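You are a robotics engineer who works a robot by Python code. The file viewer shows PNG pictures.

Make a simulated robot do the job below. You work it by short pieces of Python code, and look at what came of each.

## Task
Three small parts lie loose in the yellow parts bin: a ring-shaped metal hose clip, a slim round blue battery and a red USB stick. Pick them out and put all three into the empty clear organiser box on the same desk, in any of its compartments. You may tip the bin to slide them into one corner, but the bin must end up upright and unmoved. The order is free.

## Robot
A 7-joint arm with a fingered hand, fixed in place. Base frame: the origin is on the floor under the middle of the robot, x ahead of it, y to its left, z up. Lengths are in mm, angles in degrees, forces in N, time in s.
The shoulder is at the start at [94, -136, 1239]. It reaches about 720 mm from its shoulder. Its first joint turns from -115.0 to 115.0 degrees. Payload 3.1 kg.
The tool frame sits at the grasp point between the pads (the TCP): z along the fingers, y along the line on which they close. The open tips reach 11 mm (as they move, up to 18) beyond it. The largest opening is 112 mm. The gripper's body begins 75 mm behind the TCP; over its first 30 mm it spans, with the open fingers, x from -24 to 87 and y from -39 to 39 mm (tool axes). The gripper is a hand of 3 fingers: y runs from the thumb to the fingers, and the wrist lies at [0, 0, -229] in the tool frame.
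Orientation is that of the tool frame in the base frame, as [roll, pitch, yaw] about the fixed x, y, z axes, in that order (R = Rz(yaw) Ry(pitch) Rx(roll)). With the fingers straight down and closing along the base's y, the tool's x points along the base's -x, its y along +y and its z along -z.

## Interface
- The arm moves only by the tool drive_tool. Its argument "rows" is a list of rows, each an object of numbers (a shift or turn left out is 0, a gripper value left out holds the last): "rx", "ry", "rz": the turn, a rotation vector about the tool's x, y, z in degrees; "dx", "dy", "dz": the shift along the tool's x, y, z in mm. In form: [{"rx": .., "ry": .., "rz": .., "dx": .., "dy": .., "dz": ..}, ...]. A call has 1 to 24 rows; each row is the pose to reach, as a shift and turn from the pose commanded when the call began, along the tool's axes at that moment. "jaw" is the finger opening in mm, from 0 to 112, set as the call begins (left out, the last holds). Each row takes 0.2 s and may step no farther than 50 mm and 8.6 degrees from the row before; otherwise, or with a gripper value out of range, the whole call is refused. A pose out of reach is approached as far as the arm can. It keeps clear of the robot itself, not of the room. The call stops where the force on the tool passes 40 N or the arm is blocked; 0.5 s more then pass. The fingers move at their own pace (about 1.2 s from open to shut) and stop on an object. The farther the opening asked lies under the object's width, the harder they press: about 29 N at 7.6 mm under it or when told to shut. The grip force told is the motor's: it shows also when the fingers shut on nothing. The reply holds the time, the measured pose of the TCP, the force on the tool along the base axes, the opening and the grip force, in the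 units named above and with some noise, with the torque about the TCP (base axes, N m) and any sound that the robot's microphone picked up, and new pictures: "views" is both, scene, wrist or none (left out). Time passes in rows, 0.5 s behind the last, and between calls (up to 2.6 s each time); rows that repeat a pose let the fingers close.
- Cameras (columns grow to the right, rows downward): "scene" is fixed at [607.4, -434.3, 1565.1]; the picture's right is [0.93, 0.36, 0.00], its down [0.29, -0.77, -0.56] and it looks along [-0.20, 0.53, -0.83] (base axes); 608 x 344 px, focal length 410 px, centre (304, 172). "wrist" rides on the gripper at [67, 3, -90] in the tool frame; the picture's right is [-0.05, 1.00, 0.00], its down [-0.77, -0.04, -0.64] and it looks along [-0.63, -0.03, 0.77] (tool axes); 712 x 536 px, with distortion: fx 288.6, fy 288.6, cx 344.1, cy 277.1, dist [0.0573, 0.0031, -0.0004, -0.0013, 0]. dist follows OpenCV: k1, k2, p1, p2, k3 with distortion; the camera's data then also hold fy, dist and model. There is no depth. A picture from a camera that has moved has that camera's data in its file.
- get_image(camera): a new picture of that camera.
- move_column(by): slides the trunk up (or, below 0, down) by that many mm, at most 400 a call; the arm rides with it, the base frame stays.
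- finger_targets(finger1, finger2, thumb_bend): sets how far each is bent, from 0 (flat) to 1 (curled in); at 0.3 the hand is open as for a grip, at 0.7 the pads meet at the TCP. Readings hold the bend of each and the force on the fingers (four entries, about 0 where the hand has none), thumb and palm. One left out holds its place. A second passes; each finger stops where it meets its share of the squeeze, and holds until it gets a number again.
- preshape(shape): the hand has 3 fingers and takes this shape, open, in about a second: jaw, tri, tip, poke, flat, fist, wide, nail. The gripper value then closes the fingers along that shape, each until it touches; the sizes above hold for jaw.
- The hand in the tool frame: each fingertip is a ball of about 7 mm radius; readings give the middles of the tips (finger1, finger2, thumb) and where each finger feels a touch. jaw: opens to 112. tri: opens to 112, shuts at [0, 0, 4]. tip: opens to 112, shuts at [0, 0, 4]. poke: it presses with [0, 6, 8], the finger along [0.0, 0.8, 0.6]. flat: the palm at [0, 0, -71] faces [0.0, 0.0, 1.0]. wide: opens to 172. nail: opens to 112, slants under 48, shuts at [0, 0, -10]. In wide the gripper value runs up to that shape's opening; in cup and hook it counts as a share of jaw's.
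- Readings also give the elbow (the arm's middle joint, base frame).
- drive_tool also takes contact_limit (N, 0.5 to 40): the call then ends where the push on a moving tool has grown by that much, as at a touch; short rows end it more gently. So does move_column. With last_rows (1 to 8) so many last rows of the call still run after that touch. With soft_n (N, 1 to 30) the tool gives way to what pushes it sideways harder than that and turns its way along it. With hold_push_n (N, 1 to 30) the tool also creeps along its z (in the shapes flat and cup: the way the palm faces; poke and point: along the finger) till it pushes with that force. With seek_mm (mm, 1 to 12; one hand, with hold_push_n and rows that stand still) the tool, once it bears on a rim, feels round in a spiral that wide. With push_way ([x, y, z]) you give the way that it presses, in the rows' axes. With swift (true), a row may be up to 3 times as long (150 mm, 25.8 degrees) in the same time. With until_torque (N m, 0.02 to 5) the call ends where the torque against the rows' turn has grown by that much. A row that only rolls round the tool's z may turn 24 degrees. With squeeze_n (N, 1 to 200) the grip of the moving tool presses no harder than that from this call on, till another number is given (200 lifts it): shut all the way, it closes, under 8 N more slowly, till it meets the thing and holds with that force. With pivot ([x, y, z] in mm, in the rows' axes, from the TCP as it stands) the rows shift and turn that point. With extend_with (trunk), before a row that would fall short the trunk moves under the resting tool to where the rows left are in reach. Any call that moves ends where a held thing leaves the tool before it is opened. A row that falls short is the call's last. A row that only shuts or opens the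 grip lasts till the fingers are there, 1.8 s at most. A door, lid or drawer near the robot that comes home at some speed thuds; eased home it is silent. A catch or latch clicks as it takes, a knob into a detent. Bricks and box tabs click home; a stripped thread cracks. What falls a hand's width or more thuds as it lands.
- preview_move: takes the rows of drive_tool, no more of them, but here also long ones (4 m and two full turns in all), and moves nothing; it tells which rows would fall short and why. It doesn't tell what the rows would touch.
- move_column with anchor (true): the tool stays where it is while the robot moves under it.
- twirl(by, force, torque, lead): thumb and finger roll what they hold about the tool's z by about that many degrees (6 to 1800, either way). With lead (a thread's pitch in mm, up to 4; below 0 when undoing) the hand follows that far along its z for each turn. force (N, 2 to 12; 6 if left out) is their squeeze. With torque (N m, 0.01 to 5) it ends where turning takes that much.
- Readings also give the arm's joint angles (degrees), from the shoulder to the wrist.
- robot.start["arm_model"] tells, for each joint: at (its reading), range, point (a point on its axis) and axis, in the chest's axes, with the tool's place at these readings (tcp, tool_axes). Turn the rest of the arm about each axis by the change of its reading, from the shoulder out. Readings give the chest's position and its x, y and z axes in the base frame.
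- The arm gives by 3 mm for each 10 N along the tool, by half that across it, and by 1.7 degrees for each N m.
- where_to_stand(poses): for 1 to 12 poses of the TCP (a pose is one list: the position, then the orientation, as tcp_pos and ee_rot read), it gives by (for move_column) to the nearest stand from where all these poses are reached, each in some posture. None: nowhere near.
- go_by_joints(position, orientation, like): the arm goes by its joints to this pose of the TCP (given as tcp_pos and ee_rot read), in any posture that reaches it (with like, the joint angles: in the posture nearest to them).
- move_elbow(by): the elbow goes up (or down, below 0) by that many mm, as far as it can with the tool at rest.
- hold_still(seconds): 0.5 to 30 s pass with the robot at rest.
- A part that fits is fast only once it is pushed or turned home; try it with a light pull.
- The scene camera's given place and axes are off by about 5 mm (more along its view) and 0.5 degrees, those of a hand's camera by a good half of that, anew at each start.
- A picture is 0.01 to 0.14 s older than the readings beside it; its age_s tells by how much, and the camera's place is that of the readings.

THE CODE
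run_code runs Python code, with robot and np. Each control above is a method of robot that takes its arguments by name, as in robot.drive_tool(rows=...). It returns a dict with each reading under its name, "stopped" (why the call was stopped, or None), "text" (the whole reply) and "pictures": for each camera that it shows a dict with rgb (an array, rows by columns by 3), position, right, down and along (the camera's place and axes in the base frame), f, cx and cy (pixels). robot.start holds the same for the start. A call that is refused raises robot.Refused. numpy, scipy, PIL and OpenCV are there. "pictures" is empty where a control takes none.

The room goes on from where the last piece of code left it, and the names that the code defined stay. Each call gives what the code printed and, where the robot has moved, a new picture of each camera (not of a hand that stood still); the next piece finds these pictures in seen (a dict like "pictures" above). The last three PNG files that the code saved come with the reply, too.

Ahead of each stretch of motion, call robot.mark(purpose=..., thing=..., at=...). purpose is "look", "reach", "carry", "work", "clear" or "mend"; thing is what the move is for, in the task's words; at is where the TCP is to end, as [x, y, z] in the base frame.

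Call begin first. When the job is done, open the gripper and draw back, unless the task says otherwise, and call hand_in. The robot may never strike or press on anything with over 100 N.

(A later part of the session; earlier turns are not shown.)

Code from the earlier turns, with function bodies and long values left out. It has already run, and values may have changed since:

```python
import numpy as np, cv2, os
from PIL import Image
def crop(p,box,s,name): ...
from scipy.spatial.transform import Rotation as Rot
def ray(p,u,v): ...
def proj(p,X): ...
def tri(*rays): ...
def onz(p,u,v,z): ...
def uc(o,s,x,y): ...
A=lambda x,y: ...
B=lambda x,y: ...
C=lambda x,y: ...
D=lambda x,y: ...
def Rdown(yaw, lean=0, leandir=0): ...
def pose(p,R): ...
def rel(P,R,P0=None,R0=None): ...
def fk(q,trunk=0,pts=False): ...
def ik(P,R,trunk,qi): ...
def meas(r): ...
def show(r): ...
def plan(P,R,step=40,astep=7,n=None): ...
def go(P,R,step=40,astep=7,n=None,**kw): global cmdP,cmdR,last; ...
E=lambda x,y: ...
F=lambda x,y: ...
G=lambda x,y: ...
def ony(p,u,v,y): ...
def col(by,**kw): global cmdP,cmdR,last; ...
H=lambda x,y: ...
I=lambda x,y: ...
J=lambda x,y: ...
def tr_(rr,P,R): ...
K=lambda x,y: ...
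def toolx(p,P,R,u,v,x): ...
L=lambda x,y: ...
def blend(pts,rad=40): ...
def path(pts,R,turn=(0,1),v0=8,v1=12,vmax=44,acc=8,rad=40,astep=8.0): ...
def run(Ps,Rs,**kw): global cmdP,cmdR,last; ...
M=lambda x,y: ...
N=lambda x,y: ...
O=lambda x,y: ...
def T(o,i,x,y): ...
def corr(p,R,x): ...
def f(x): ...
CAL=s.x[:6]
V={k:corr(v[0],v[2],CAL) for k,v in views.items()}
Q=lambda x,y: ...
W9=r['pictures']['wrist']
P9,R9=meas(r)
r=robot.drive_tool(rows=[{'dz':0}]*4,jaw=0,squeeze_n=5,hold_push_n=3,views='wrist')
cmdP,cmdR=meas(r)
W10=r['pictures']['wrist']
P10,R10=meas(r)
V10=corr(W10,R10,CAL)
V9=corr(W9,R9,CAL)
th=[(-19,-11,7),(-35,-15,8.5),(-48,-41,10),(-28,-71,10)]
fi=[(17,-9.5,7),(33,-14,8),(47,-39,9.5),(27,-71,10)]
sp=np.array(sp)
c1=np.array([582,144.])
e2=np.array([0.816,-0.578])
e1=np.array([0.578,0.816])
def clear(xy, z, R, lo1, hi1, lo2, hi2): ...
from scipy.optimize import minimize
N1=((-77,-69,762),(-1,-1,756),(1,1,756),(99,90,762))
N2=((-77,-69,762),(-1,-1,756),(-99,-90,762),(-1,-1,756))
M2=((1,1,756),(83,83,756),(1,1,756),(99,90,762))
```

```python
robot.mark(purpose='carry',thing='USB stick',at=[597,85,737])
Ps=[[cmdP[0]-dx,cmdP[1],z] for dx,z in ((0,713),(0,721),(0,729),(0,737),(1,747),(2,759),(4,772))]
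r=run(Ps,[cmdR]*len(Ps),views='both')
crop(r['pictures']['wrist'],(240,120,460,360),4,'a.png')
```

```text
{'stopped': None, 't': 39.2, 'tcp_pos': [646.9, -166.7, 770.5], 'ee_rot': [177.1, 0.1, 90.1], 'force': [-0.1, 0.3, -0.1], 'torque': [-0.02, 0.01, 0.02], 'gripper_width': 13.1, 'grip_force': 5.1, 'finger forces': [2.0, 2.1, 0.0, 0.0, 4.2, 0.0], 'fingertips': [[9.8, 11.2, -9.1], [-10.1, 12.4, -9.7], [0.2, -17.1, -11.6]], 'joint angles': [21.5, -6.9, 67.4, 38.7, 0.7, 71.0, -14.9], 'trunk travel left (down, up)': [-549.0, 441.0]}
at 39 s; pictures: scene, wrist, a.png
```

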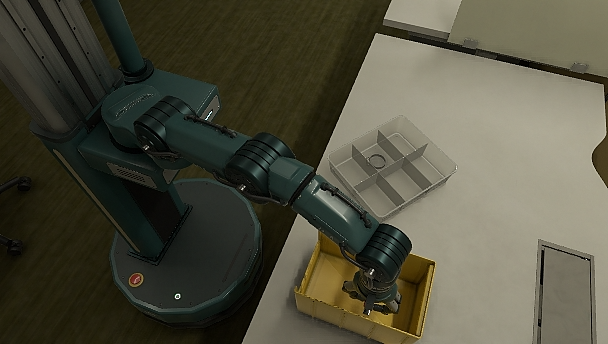

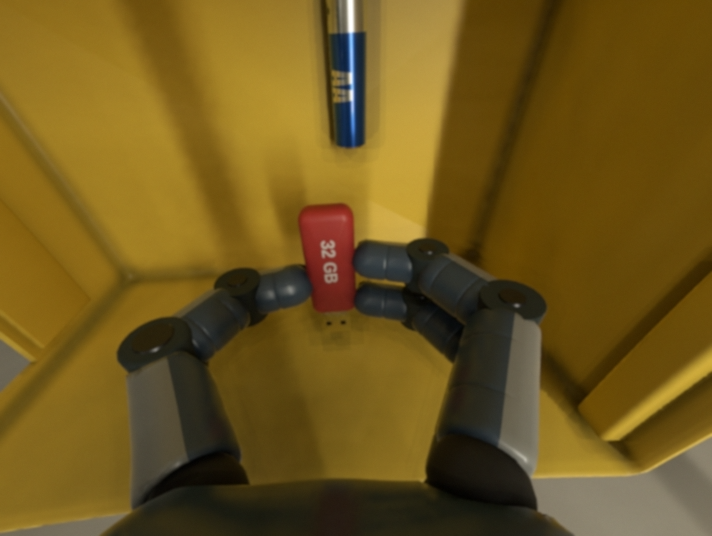

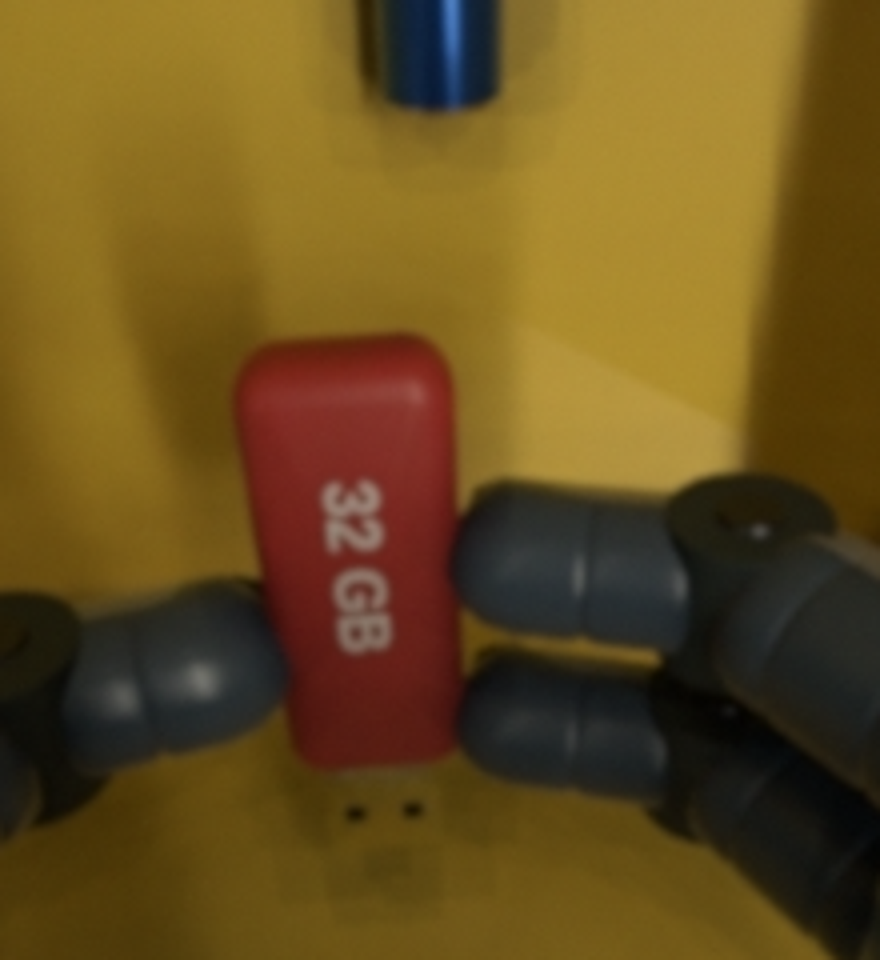

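```python
W11=r['pictures']['wrist']; P11,R11=meas(r)
Ps,Rs=path([[628,-160,858],[610,-15,858],[597,84,778]],Rdown(-92),turn=(0.3,1),v0=14,v1=10,vmax=36,rad=34)
print(len(Ps),np.array(Ps).round(0).tolist())
pv=robot.preview_move(rows=[rel(P,R) for P,R in zip(Ps,Rs)])['text']; print(pv)
if 'every row' in pv and len(Ps)<=24:
    r=run(Ps,Rs,views='both')
    W12=r['pictures']['wrist']; P12,R12=meas(r)
    V12=corr(W12,R12,CAL)
    im=W12['rgb'].copy(); im=cv2.resize(im,None,fx=2,fy=2,interpolation=cv2.INTER_CUBIC)
    for a,b,z in [(0,0,756),(-75,0,756),(0,98,756),(84,0,756),(0,0,709),(-77,99,762),(-69,90,709)]:
        uv=proj(V12,np.r_[c1+a*e1+b*e2,z])[0]*2+.5; cv2.circle(im,tuple(int(x) for x in uv),4,(255,0,0),-1)
    Image.fromarray(im).save('a.png')
```

```text
14 [[644.0, -167.0, 786.0], [640.0, -165.0, 804.0], [635.0, -163.0, 827.0], [628.0, -151.0, 851.0], [623.0, -119.0, 858.0], [618.0, -83.0, 858.0], [614.0, -48.0, 858.0], [610.0, -13.0, 851.0], [606.0, 16.0, 833.0], [603.0, 39.0, 815.0], [601.0, 56.0, 801.0], [599.0, 69.0, 790.0], [598.0, 76.0, 784.0], [597.0, 84.0, 778.0]]
every row is in reach
fingertips at the last pose, as now bent (base frame): [[610.0, 94.0, 785.0], [609.0, 74.0, 785.0], [581.0, 85.0, 787.0]]
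{'stopped': None, 't': 42.9, 'tcp_pos': [597.1, 85.6, 776.2], 'ee_rot': [179.8, -0.1, 87.8], 'force': [0.1, 0.1, -0.5], 'torque': [-0.02, 0.02, -0.03], 'gripper_width': 13.1, 'grip_force': 5.1, 'finger forces': [2.1, 2.1, 0.0, 0.0, 4.1, 0.0], 'fingertips': [[9.8, 11.2, -9.1], [-10.1, 12.4, -9.7], [0.2, -17.1, -11.6]], 'joint angles': [9.8, -25.0, 49.7, 72.9, 0.1, 57.1, 17.2], 'trunk travel left (down, up)': [-549.0, 441.0]}
at 43 s; pictures: scene, wrist, a.png
```

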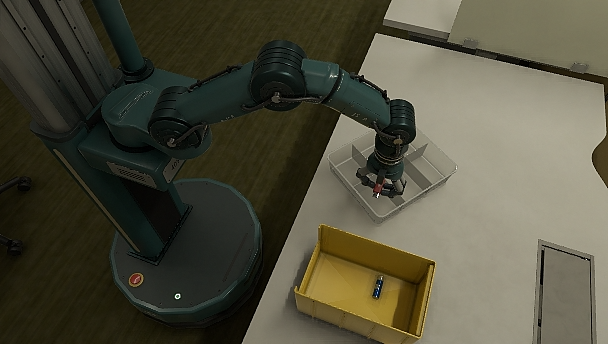

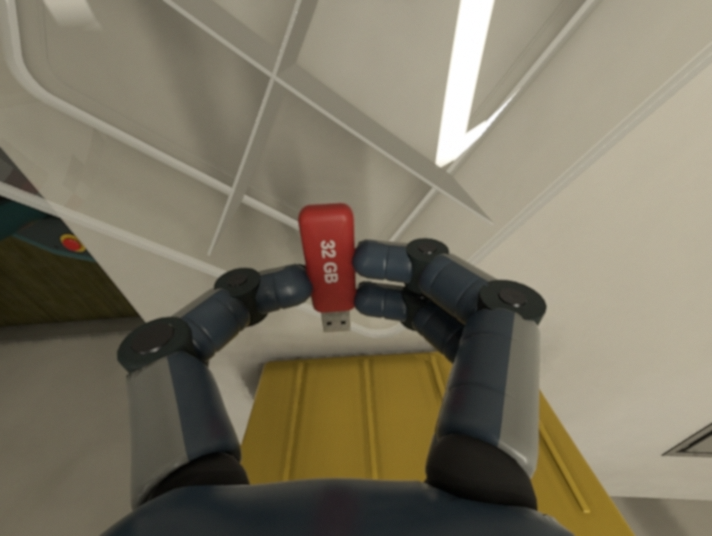

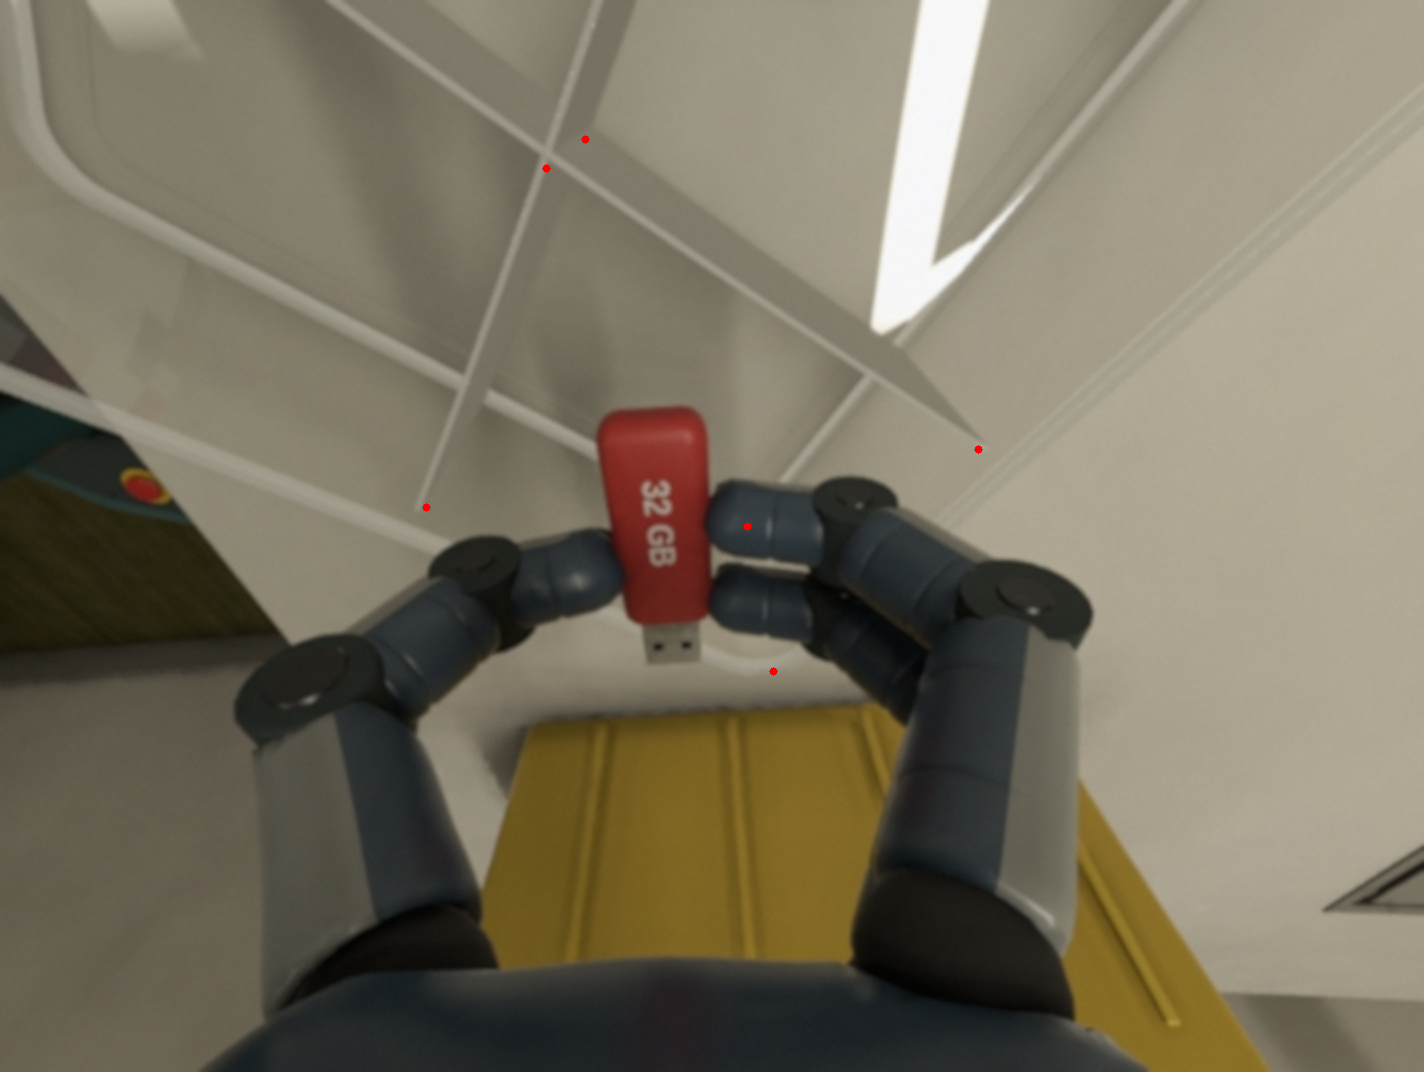

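```python
U=lambda x,y:uc((0,0),2,x,y)
print(tri(ray(V12,*U(546,153)),ray(V[6],*M(178,307))))
print(tri(ray(V12,*U(418,510)),ray(V[6],20,55)))
print(tri(ray(V12,*U(987,443)),ray(V[6],128,302)))
for n,uv,z in [('x',(546,153),756),('ls',(418,510),756),('d1r',(987,443),756),('rim s',(100,405),762),('rim s',(430,540),762),('rim e',(950,520),762),('rim e',(1400,105),762),('floor s',(520,415),709),('floor e',(820,440),709)]:
    X=onz(V12,*U(*uv),z); print(n,X,(X[:2]-c1)@e1,(X[:2]-c1)@e2)
```

```text
(array([582.42, 145.07, 758.  ]), [1.0, 1.0])
(array([537.97,  83.39, 758.69]), [0.5, 0.5])
(array([665.03,  86.49, 753.02]), [0.3, 0.3])
x [582.34 145.91 756.  ] 1.752218251228288 -0.8233721697353579
ls [536.56  82.21 756.  ] -76.68729505535664 -1.3594228934575296
d1r [663.45  88.65 756.  ] 1.909063432284772 98.4573046926863
rim s [493.11 113.32 762.  ] -76.41417909771975 -54.803427543032804
rim s [539.76  77.83 762.  ] -78.41424447020462 3.7799132191823537
rim e [656.95  73.36 762.  ] -14.3258214530375 101.99033448756914
rim e [700.79 138.63 762.  ] 64.28349585370871 100.0375573767518
floor s [549.79  82.09 709.  ] -69.13566246393628 9.502598059825077
floor e [638.17  66.49 709.  ] -30.77992258115829 90.63186725679128
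at 43 s; pictures: none, as the robot has not moved
```

```python
Ps=[[597,83.3,z] for z in (768,757,748,742,738,736)]
r=run(Ps,[cmdR]*len(Ps),contact_limit=2,views='wrist')
```

```text
{'stopped': None, 't': 45.2, 'tcp_pos': [598.0, 84.1, 734.1], 'ee_rot': [179.9, -0.1, 87.8], 'force': [-0.7, -0.4, -0.6], 'torque': [0.0, -0.02, 0.02], 'gripper_width': 13.1, 'grip_force': 5.1, 'finger forces': [2.1, 2.2, 0.0, 0.0, 4.1, 0.0], 'fingertips': [[9.8, 11.2, -9.1], [-10.1, 12.4, -9.7], [0.2, -17.1, -11.6]], 'joint angles': [9.7, -24.6, 55.4, 73.2, 0.1, 51.1, 17.0], 'trunk travel left (down, up)': [-549.0, 441.0]}
at 45 s; pictures: scene, wrist
```

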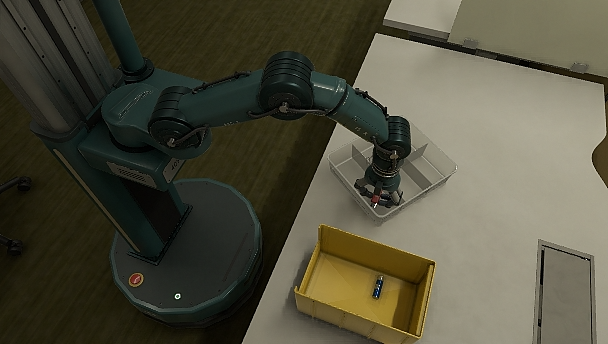

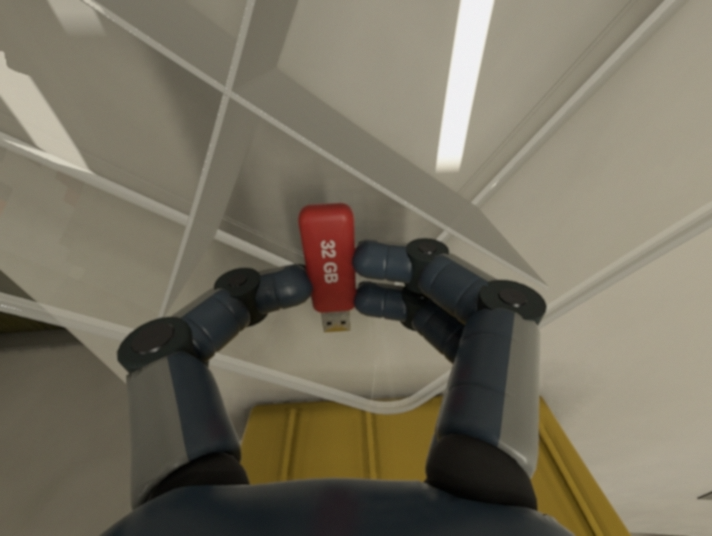

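```python
robot.mark(purpose='clear',thing='USB stick',at=[597,84,790])
Ps=[np.r_[cmdP[:2],z] for z in (736,736,736,742,755,772,790)]
r=run(Ps,[cmdR]*len(Ps),jaw=22,views='both'); print(r['text'][-300:])
```

```text
{'stopped': None, 't': 47.7, 'tcp_pos': [597.4, 82.4, 787.3], 'ee_rot': [179.8, -0.1, 87.8], 'force': [-0.8, 0.8, -0.7], 'torque': [0.0, 0.05, -0.04], 'gripper_width': 20.7, 'grip_force': 0.1, 'finger forces': [0.1, 0.1, 0.0, 0.0, 0.0, 0.1], 'fingertips': [[10.1, 17.8, -9.0], [-9.4, 17.8, -8.7], [-0.7, -19.2, -11.1]], 'joint angles': [9.2, -24.0, 48.2, 72.6, 0.1, 58.9, 16.9], 'trunk travel left (down, up)': [-549.0, 441.0]}

joint angles: [9.2, -24.0, 48.2, 72.6, 0.1, 58.9, 16.9]
elbow: [391.9, 23.7, 1102.2]
joints allow a turn about the tool's z of: [160.0, -190.0]
trunk travel left (down, up): [-549.0, 441.0]
chest position: [3.0, 1.3, 972.3]
chest axes: [[1.0, 0.0, -0.002], [0.0, 1.0, -0.0012], [0.002, 0.0012, 1.0]]
at 48 s; pictures: scene, wrist
```

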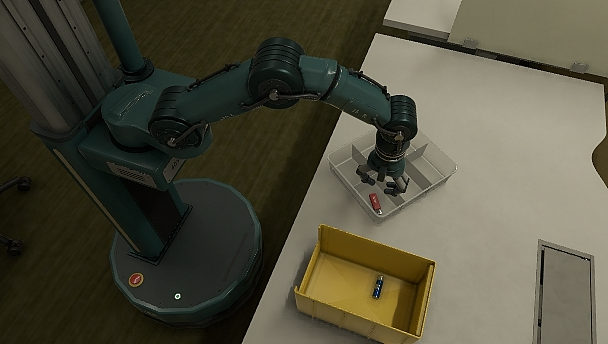

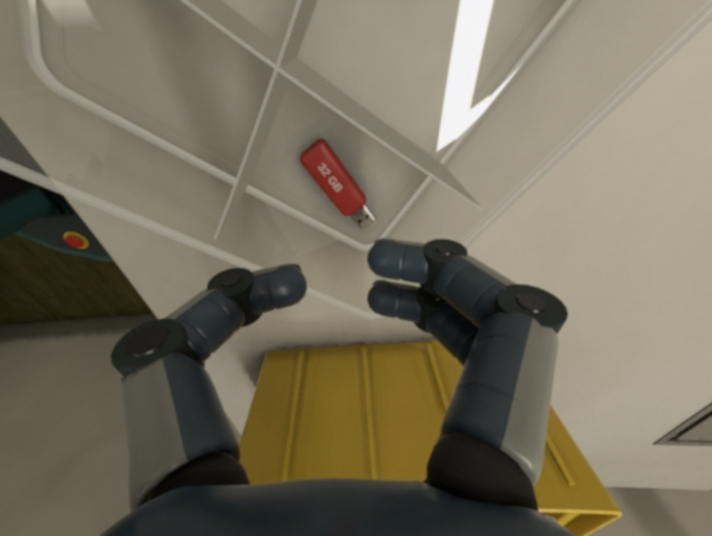

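```python
def swing(pts,R,n,rad=50):
    out,s=blend([cmdP]+list(pts),rad); rv=(R*cmdR.inv()).as_rotvec()
    u=np.arange(1,n+1)/n
    w=np.minimum(1,np.minimum(np.arange(1,n+1)/2.0,(n+1-np.arange(1,n+1))/2.5)); fr=np.cumsum(w)/w.sum()
    sp_=0.4*u+0.6*(3*u*u-2*u**3)
    return [np.array([np.interp(x*s[-1],s,out[:,k]) for k in range(3)]) for x in sp_],[Rot.from_rotvec(rv*x)*cmdR for x in fr]
for yaw,lean in ((70,1.5),(70,2),(72,2),(75,2),(75,3)):
    RB=Rdown(yaw,lean,yaw-90)
    Ps,Rs=swing([[606,30,858],[632,-120,858]],RB,22)
    sub=[(Ps[i],Rs[i]) for i in range(1,22,2)]+[([648,-120,800],RB),([657,-120,755],RB),([657,-120,730],RB),([657,-120,702],RB)]
    print(yaw,lean,robot.preview_move(rows=[rel(P,R) for P,R in sub])['text'])
    print(ik(np.array([657,-120,705.]),RB,-287,np.array([15,-5,70,50,0,60,-170.])))
```

```text
70 1.5 every row is in reach
fingertips at the last pose, as now bent (base frame): [[637.0, -123.0, 708.0], [643.0, -104.0, 709.0], [675.0, -126.0, 712.0]]
(array([  12.89,   -2.28,   79.91,   30.15,   -0.21,   68.5 , -170.53]), np.float64(0.00023878729594380073), np.float64(3.9252209167544175e-05))
70 2 every row is in reach
fingertips at the last pose, as now bent (base frame): [[636.0, -123.0, 708.0], [643.0, -104.0, 708.0], [675.0, -126.0, 712.0]]
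(array([  13.28,   -2.82,   78.22,   33.65,   -0.31,   66.2 , -170.33]), np.float64(0.00015453403929623324), np.float64(2.5475887993091194e-05))
72 2 every row is in reach
fingertips at the last pose, as now bent (base frame): [[637.0, -123.0, 708.0], [643.0, -104.0, 708.0], [675.0, -125.0, 712.0]]
(array([  14.57,   -4.47,   78.35,   33.38,   -0.25,   66.33, -172.  ]), np.float64(0.00016019596992058733), np.float64(2.674336845248977e-05))
75 2 every row is in reach
fingertips at the last pose, as now bent (base frame): [[637.0, -124.0, 708.0], [642.0, -105.0, 708.0], [675.0, -124.0, 712.0]]
(array([  24.98,  -17.91,   84.85,   20.04,   -0.24,   73.16, -172.  ]), np.float64(0.001535302343367174), np.float64(0.00031339579181440707))
75 3 every row is in reach
fingertips at the last pose, as now bent (base frame): [[637.0, -124.0, 708.0], [642.0, -105.0, 708.0], [675.0, -124.0, 712.0]]
(array([  24.44,  -17.28,   78.82,   32.46,   -0.4 ,   65.79, -172.  ]), np.float64(0.0002028727740875607), np.float64(5.1760041508105166e-05))
at 48 s; pictures: scene, wrist
```

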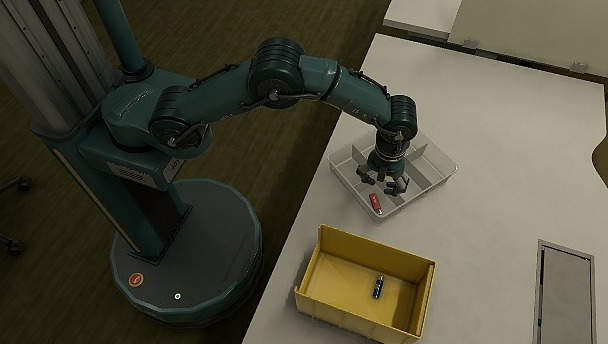

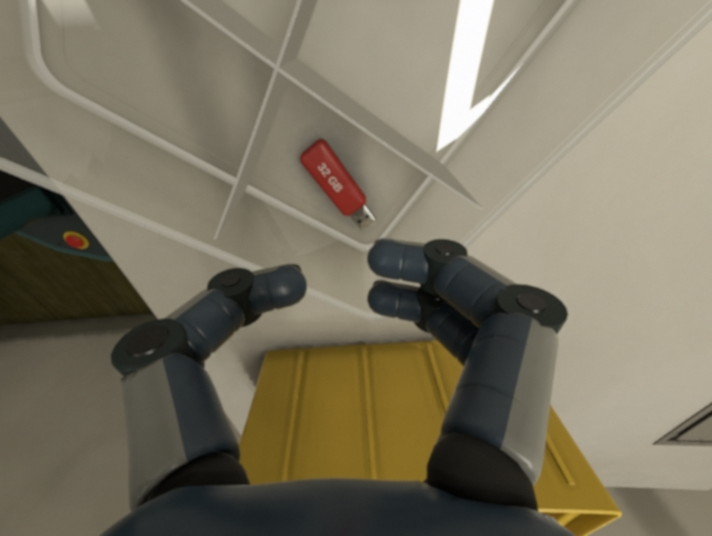

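```python
RB=Rdown(72,2,-18)
out,s=blend([cmdP,[606,35,856],[634,-121,856],[650,-121,775]],34)
n=24; u=np.arange(1,n+1)/n
w=np.array([.5,.9]+[1]*16+[.9,.7,.5,.3,.1,0]); fr=np.cumsum(w)/w.sum(); rv=(RB*cmdR.inv()).as_rotvec()
v=np.array([.6,.9]+[1]*16+[1.1,1.2,1.3,1.3,1.1,.6]); sf=np.cumsum(v)/v.sum()
Ps=[np.array([np.interp(x*s[-1],s,out[:,k]) for k in range(3)]) for x in sf]; Rs=[Rot.from_rotvec(rv*x)*cmdR for x in fr]
print(np.degrees(rv),np.degrees(np.linalg.norm(rv))/w.sum())
hand=np.vstack([sp,[[75,0,-90,15],[45,0,-90,12],[-32,0,-94,10],[0,20,-90,24],[0,-20,-90,24]]])
def binclear(P,R):
    X=R.apply(hand[:,:3])+P; m=1e9; dz=np.maximum(X[:,2]-830,0)
    for yw in (-71.5,-215): m=min(m,(np.hypot(np.abs(X[:,1]-yw)-1.5,dz)-hand[:,3]).min())
    return min(m,(np.hypot(np.abs(X[:,0]-733)-6,dz)-hand[:,3]).min())
cl=[round(float(binclear(P,R))) for P,R in zip(Ps,Rs)]; print(cl)
pv=robot.preview_move(rows=[rel(P,R) for P,R in zip(Ps,Rs)])['text']; print(pv)
if 'every row' in pv and min(cl)>=10:
    robot.mark(purpose='reach',thing='battery',at=[657,-121,707])
    r=run(Ps,Rs,jaw=33,views='both')
    W13=r['pictures']['wrist']; P13,R13=meas(r); V13=corr(W13,R13,CAL)
    crop(W13,(240,80,460,330),4,'a.png'); crop(r['pictures']['scene'],(320,210,460,344),7,'b.png')
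```

```text
[ -2.85   0.5  163.98] 8.241329288158
[72, 72, 73, 76, 81, 83, 72, 61, 51, 42, 36, 33, 31, 31, 30, 28, 28, 27, 23, 19, 16, 14, 14, 14]
every row is in reach
fingertips at the last pose, as now bent (base frame): [[629.0, -124.0, 781.0], [636.0, -105.0, 781.0], [667.0, -126.0, 785.0]]
{'stopped': None, 't': 53.6, 'tcp_pos': [651.0, -120.5, 774.0], 'ee_rot': [-178.0, 0.1, -108.2], 'force': [-0.3, 0.0, -0.3], 'torque': [0.04, 0.02, 0.01], 'gripper_width': 31.7, 'grip_force': 0.0, 'finger forces': [0.0, 0.0, 0.1, 0.0, 0.0, 0.0], 'fingertips': [[9.7, 23.0, -9.1], [-9.7, 24.5, -8.6], [0.1, -24.4, -11.7]], 'joint angles': [27.2, -20.4, 68.3, 36.7, -0.4, 72.9, -168.4], 'trunk travel left (down, up)': [-549.0, 441.0]}
at 54 s; pictures: scene, wrist, a.png, b.png
```

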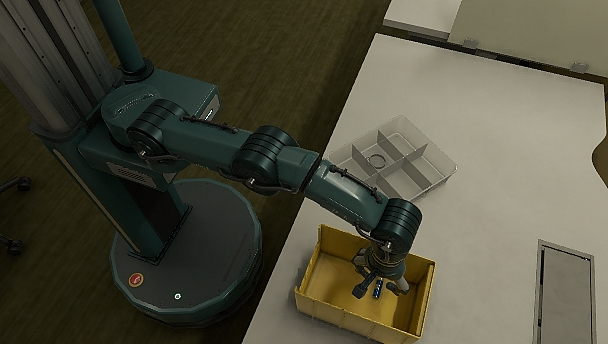

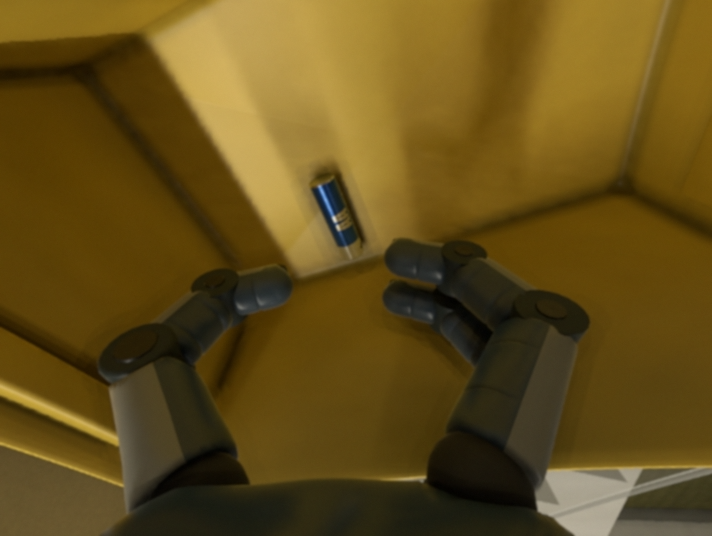

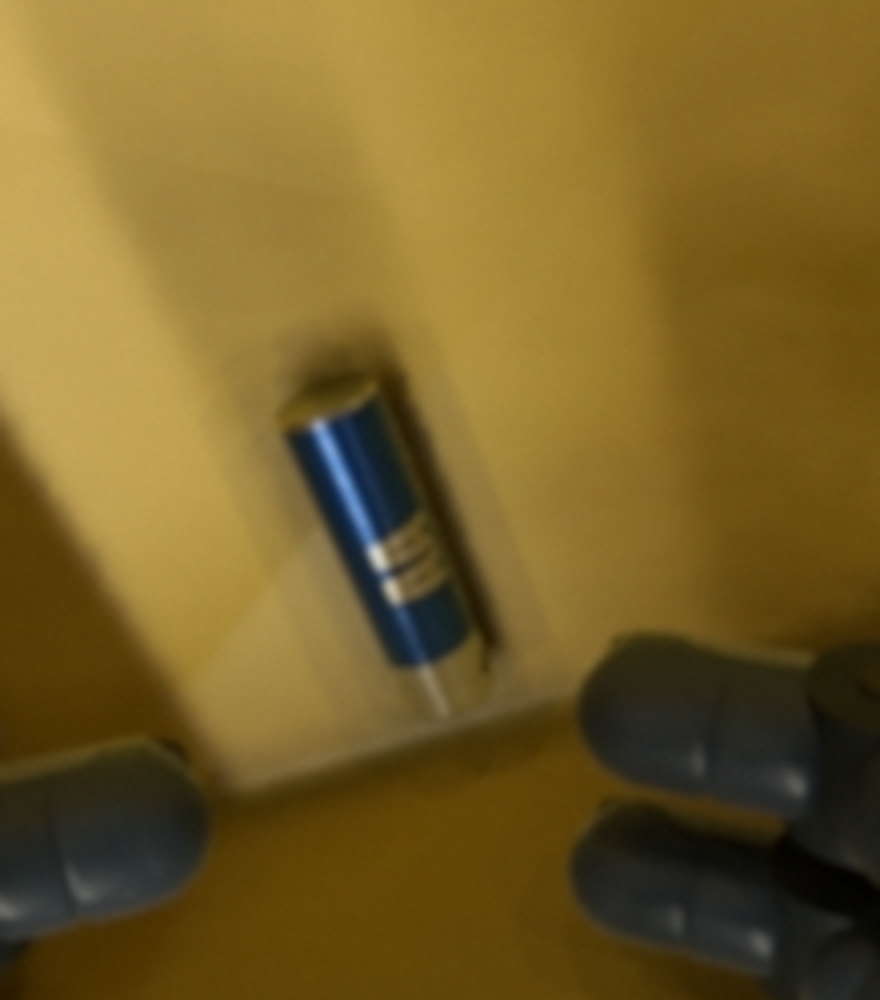

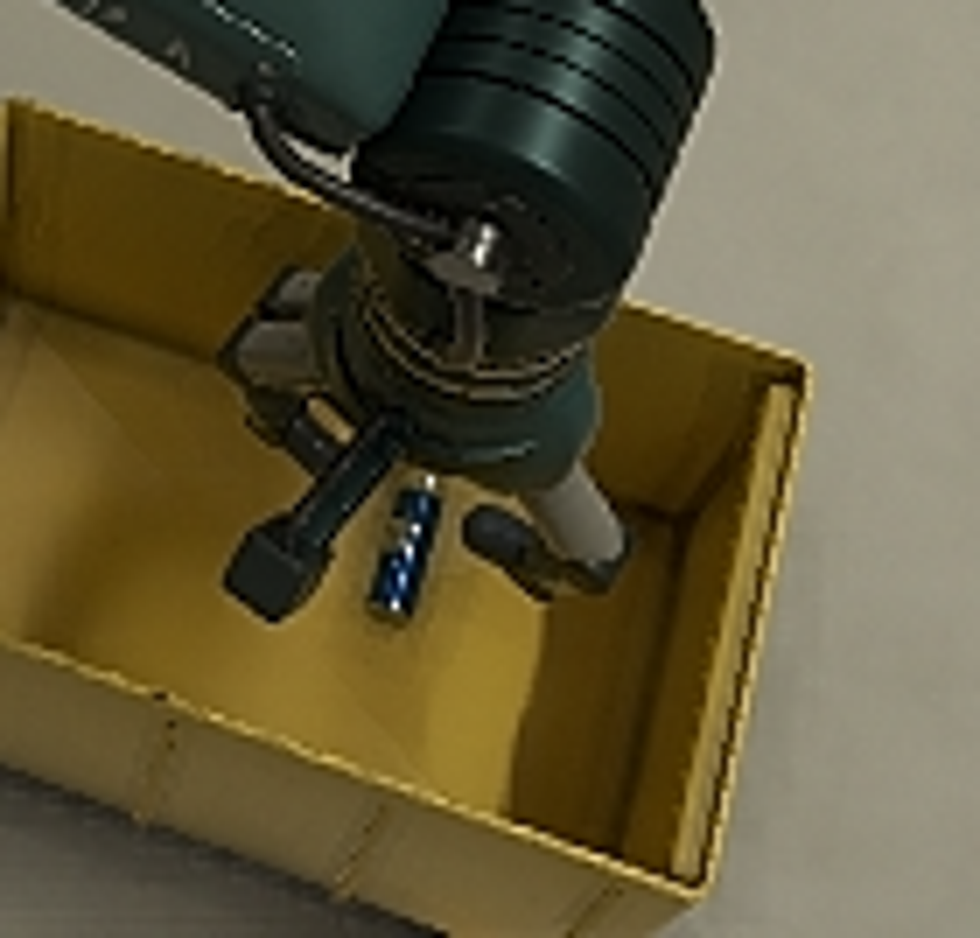

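```python
Y=lambda x,y:uc((240,80),4,x,y)
b=np.array([onz(V13,*Y(*uv),716.7) for uv in ((281,425),(381,388),(392,660),(478,628),(330,400),(455,708))]); print(b)
print('wall y+ floor',[onz(V13,*uv,709.5).round(1).tolist() for uv in ((300,278),(385,257),(560,200))])
print('wall y+ rim',[onz(V13,*uv,830).round(1).tolist() for uv in ((300,480),(600,468),(700,466))])
print(robot.preview_move(rows=[rel([656,-121.5,z],RB) for z in (750,730,715,700)])['text'])
```

```text
[[ 662.11 -133.6   716.7 ]
 [ 647.88 -133.63  716.7 ]
 [ 661.82  -94.7   716.7 ]
 [ 647.68  -95.67  716.7 ]
 [ 654.69 -134.44  716.7 ]
 [ 655.78  -83.11  716.7 ]]
wall y+ floor [[699.1, -73.4, 709.5], [638.1, -71.2, 709.5], [539.6, -76.2, 709.5]]
wall y+ rim [[677.9, -73.7, 830.0], [587.1, -67.3, 830.0], [566.7, -67.6, 830.0]]
every row is in reach
fingertips at the last pose, as now bent (base frame): [[630.0, -123.0, 706.0], [636.0, -104.0, 706.0], [678.0, -128.0, 710.0]]
at 54 s; pictures: scene, wrist
```

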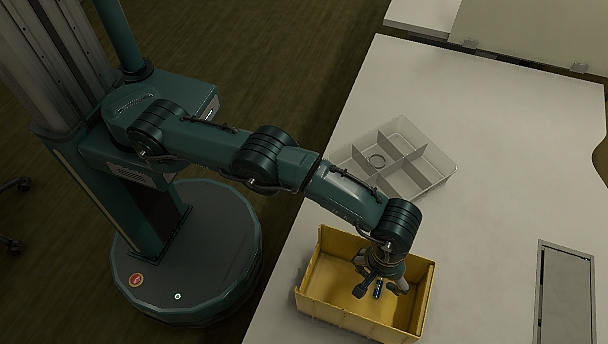

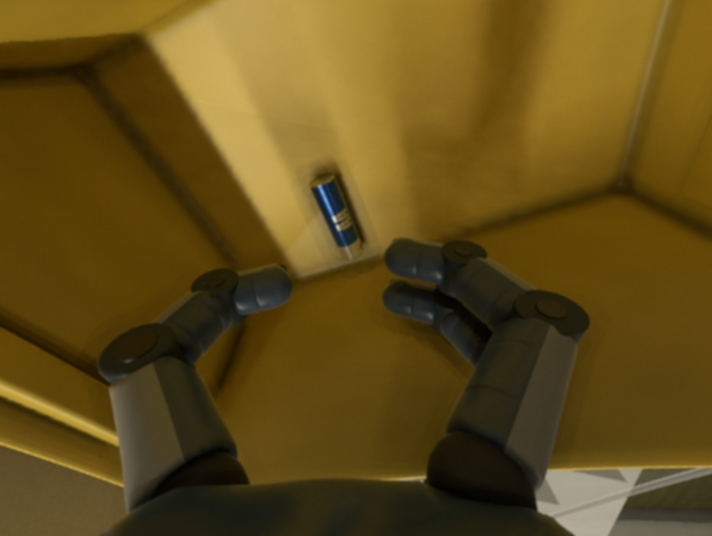

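```python
Ps=[[652.5,-120.5,763],[654,-120.5,750],[654,-120.5,736],[654,-120.5,723],[654,-120.5,715]]+[[654,-120.5,z] for z in np.arange(712.5,699,-1.5)]
r=run(Ps,[RB]*len(Ps),contact_limit=2.5,views='both')
W14=r['pictures']['wrist']; P14,R14=meas(r)
crop(W14,(240,150,460,370),4,'a.png'); crop(r['pictures']['scene'],(320,210,460,344),7,'b.png')
```

```text
{'stopped': "stopped in row 11: the force on the tool changed by as much as was asked; the commanded pose now lies on the row's line, as far along as the tool got", 't': 57.8, 'tcp_pos': [654.5, -118.9, 705.9], 'ee_rot': [-178.0, 0.0, -108.1], 'force': [0.0, 0.7, 0.8], 'torque': [0.02, 0.04, 0.03], 'gripper_width': 31.9, 'grip_force': 0.0, 'finger forces': [0.3, 0.5, 0.0, 0.1, 0.1, 0.0], 'fingertips': [[9.6, 22.9, -9.4], [-10.0, 23.1, -8.9], [0.1, -24.4, -11.7]], 'joint angles': [24.7, -17.3, 77.8, 34.0, -0.4, 66.0, -169.0], 'trunk travel left (down, up)': [-551.0, 439.0]}
at 58 s; pictures: scene, wrist, a.png, b.png
```

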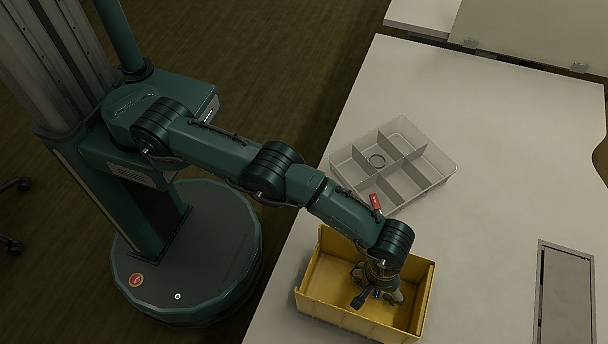

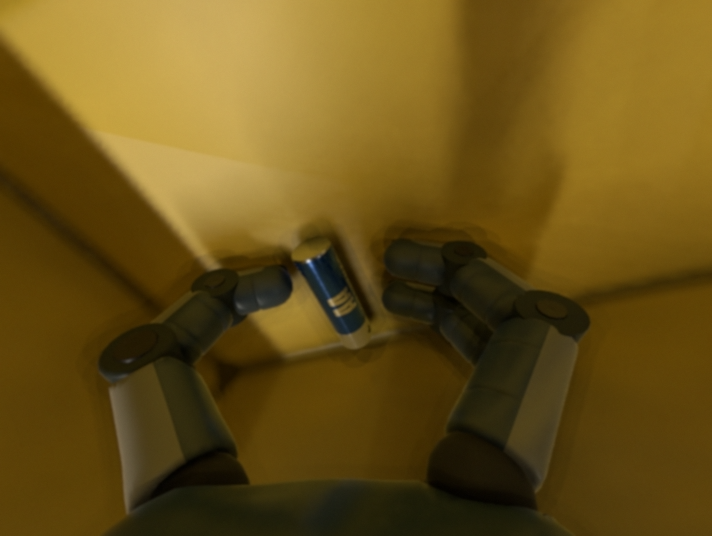

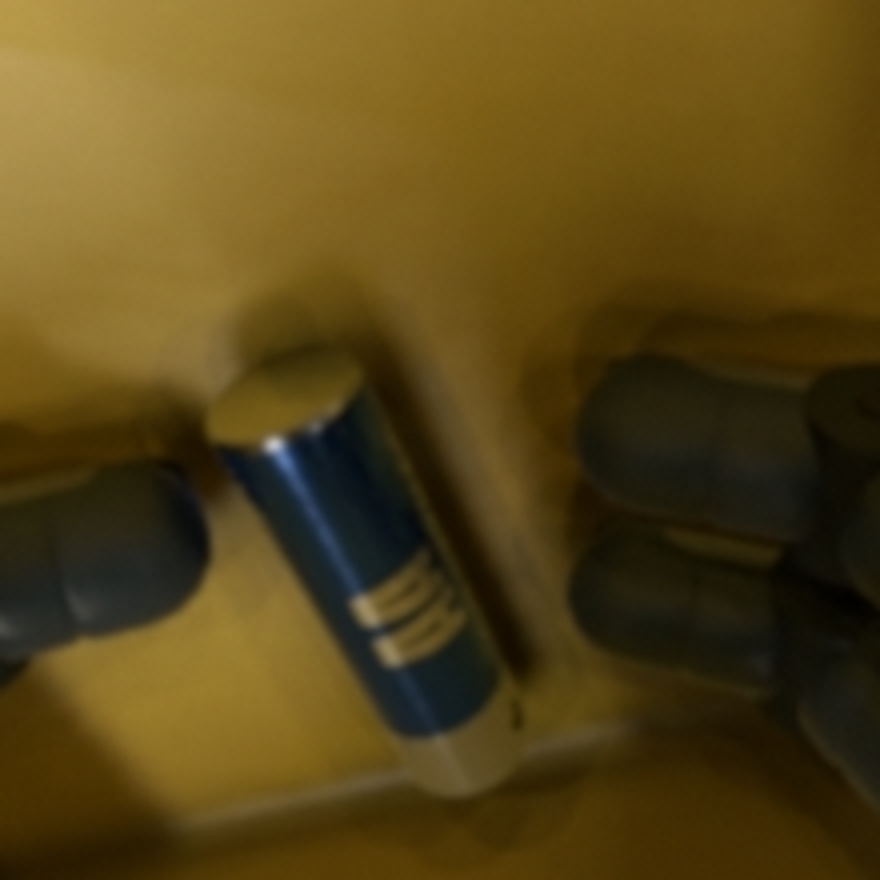

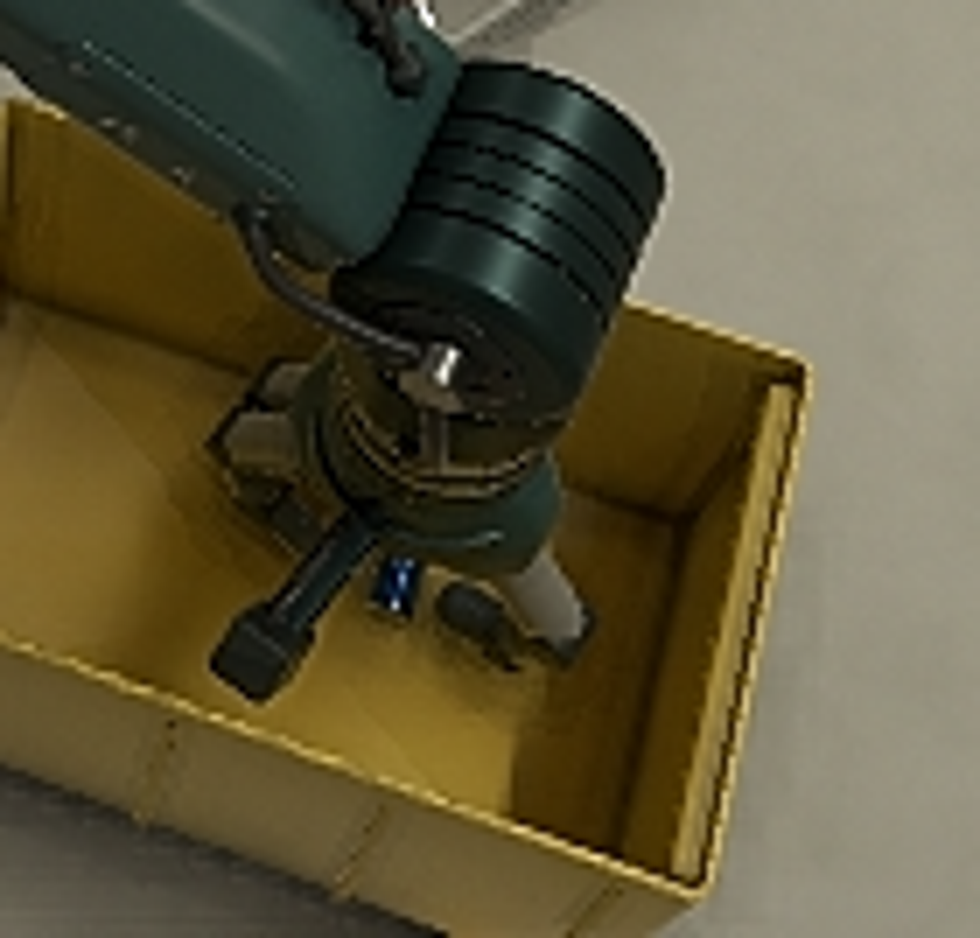

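```python
r=robot.drive_tool(rows=[{'dz':0}]*4,jaw=0,squeeze_n=5,hold_push_n=3,views='wrist'); print(r['text'])
cmdP,cmdR=meas(r)
crop(r['pictures']['wrist'],(240,150,460,370),4,'a.png')
```

```text
t: 60.0
tcp_pos: [653.6, -118.9, 706.9]
ee_rot: [-178.0, 0.0, -108.1]
force: [0.8, 1.2, 2.2]
mean force: [-0.27, -0.16, 2.0]
torque: [0.02, 0.0, 0.01]
gripper_width: 9.3
grip_force: 5.1
shape: nail
bend: [0.73, 0.73, 0.53]
finger forces: [2.8, 3.7, 0.0, 0.1, 4.9, 0.0]
fingertips: [[10.2, 9.0, -10.2], [-9.8, 10.2, -11.1], [0.7, -15.4, -10.5]]
touch: [[8.0, 5.0, -8.7], [-9.7, 6.5, -8.3], [0.3, -10.6, -10.1]]
joint angles: [24.3, -16.8, 78.2, 33.5, -0.4, 66.1, -169.1]
elbow: [422.7, -88.2, 987.0]
joints allow a turn about the tool's z of: [350.0, 0.0]
trunk travel left (down, up): [-551.0, 439.0]
chest position: [3.1, -0.1, 974.6]
chest axes: [[1.0, 0.0, -0.0019], [0.0, 1.0, -0.0003], [0.0019, 0.0003, 1.0]]
at 60 s; pictures: scene, wrist, a.png
```

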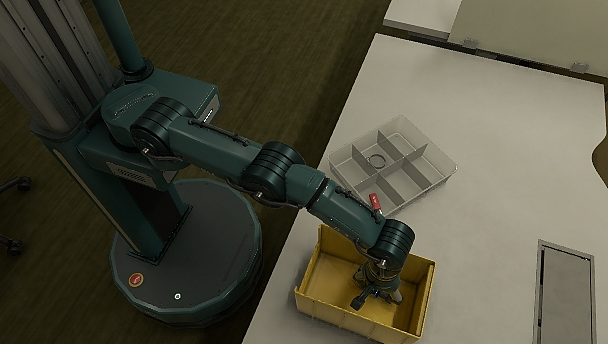

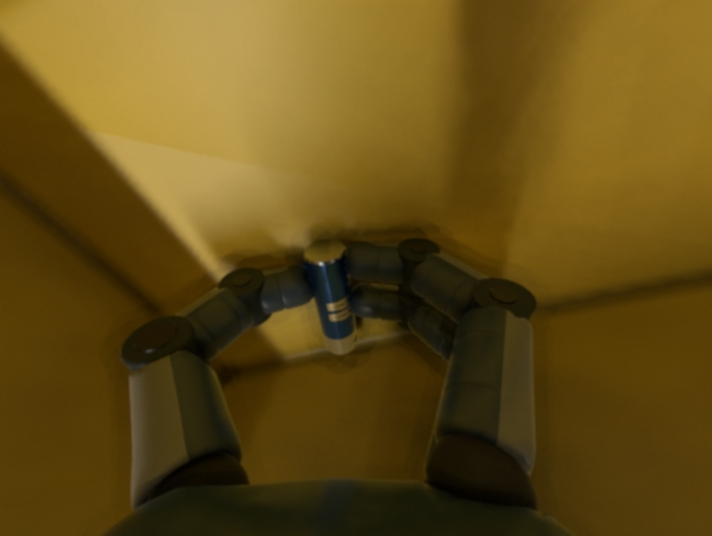

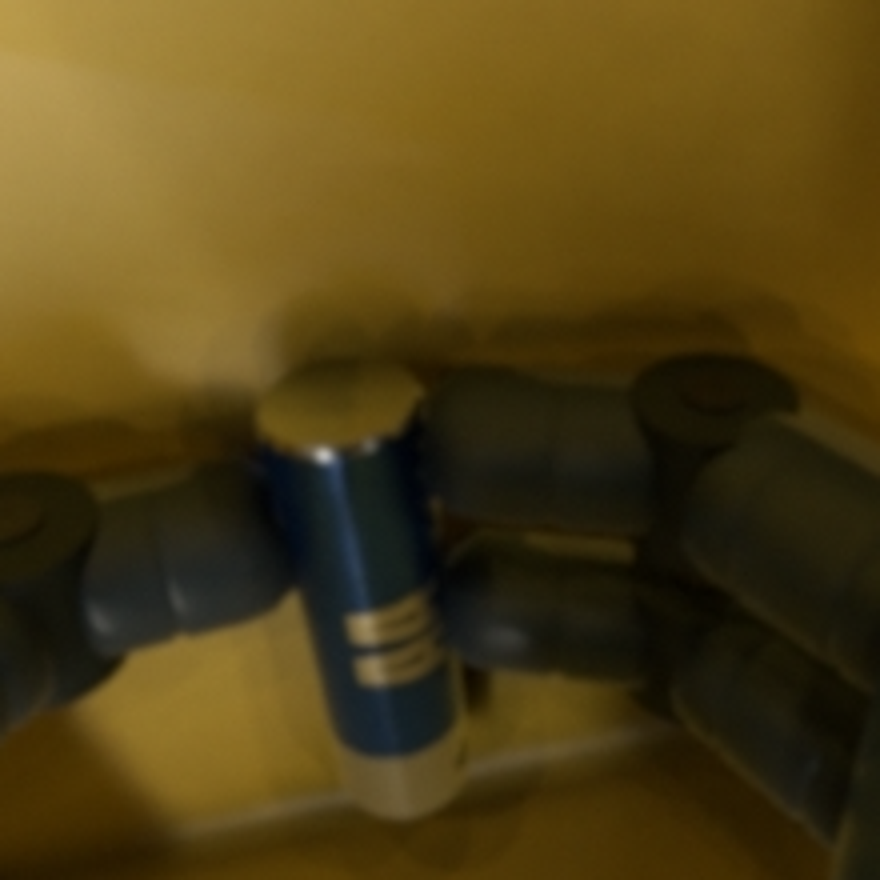

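```python
robot.mark(purpose='carry',thing='battery',at=[524,142,736])
Ps=[[cmdP[0]-dx,cmdP[1]-min(dx+.5,1),z] for dx,z in ((0,713),(0,721),(0,729),(1,737),(2,747),(4,759),(7,772))]
r=run(Ps,[cmdR]*len(Ps),views='both'); print(r.get('touch'))
crop(r['pictures']['wrist'],(240,150,460,370),4,'a.png')
```

```text
{'stopped': None, 't': 61.9, 'tcp_pos': [646.5, -121.1, 770.9], 'ee_rot': [-177.9, -0.1, -108.2], 'force': [0.5, 0.3, -0.3], 'torque': [0.02, -0.01, 0.02], 'gripper_width': 9.5, 'grip_force': 5.2, 'finger forces': [2.2, 2.2, 0.1, 0.0, 4.3, 0.1], 'fingertips': [[10.2, 9.0, -10.2], [-9.8, 10.2, -11.1], [0.7, -15.4, -10.5]], 'joint angles': [28.0, -21.3, 66.7, 40.7, -0.4, 70.5, -168.3], 'trunk travel left (down, up)': [-551.0, 439.0]}
[[9.1, 3.9, -10.1], [-10.5, 4.8, -10.3], [0.0, -10.0, -9.7]]
at 62 s; pictures: scene, wrist, a.png
```

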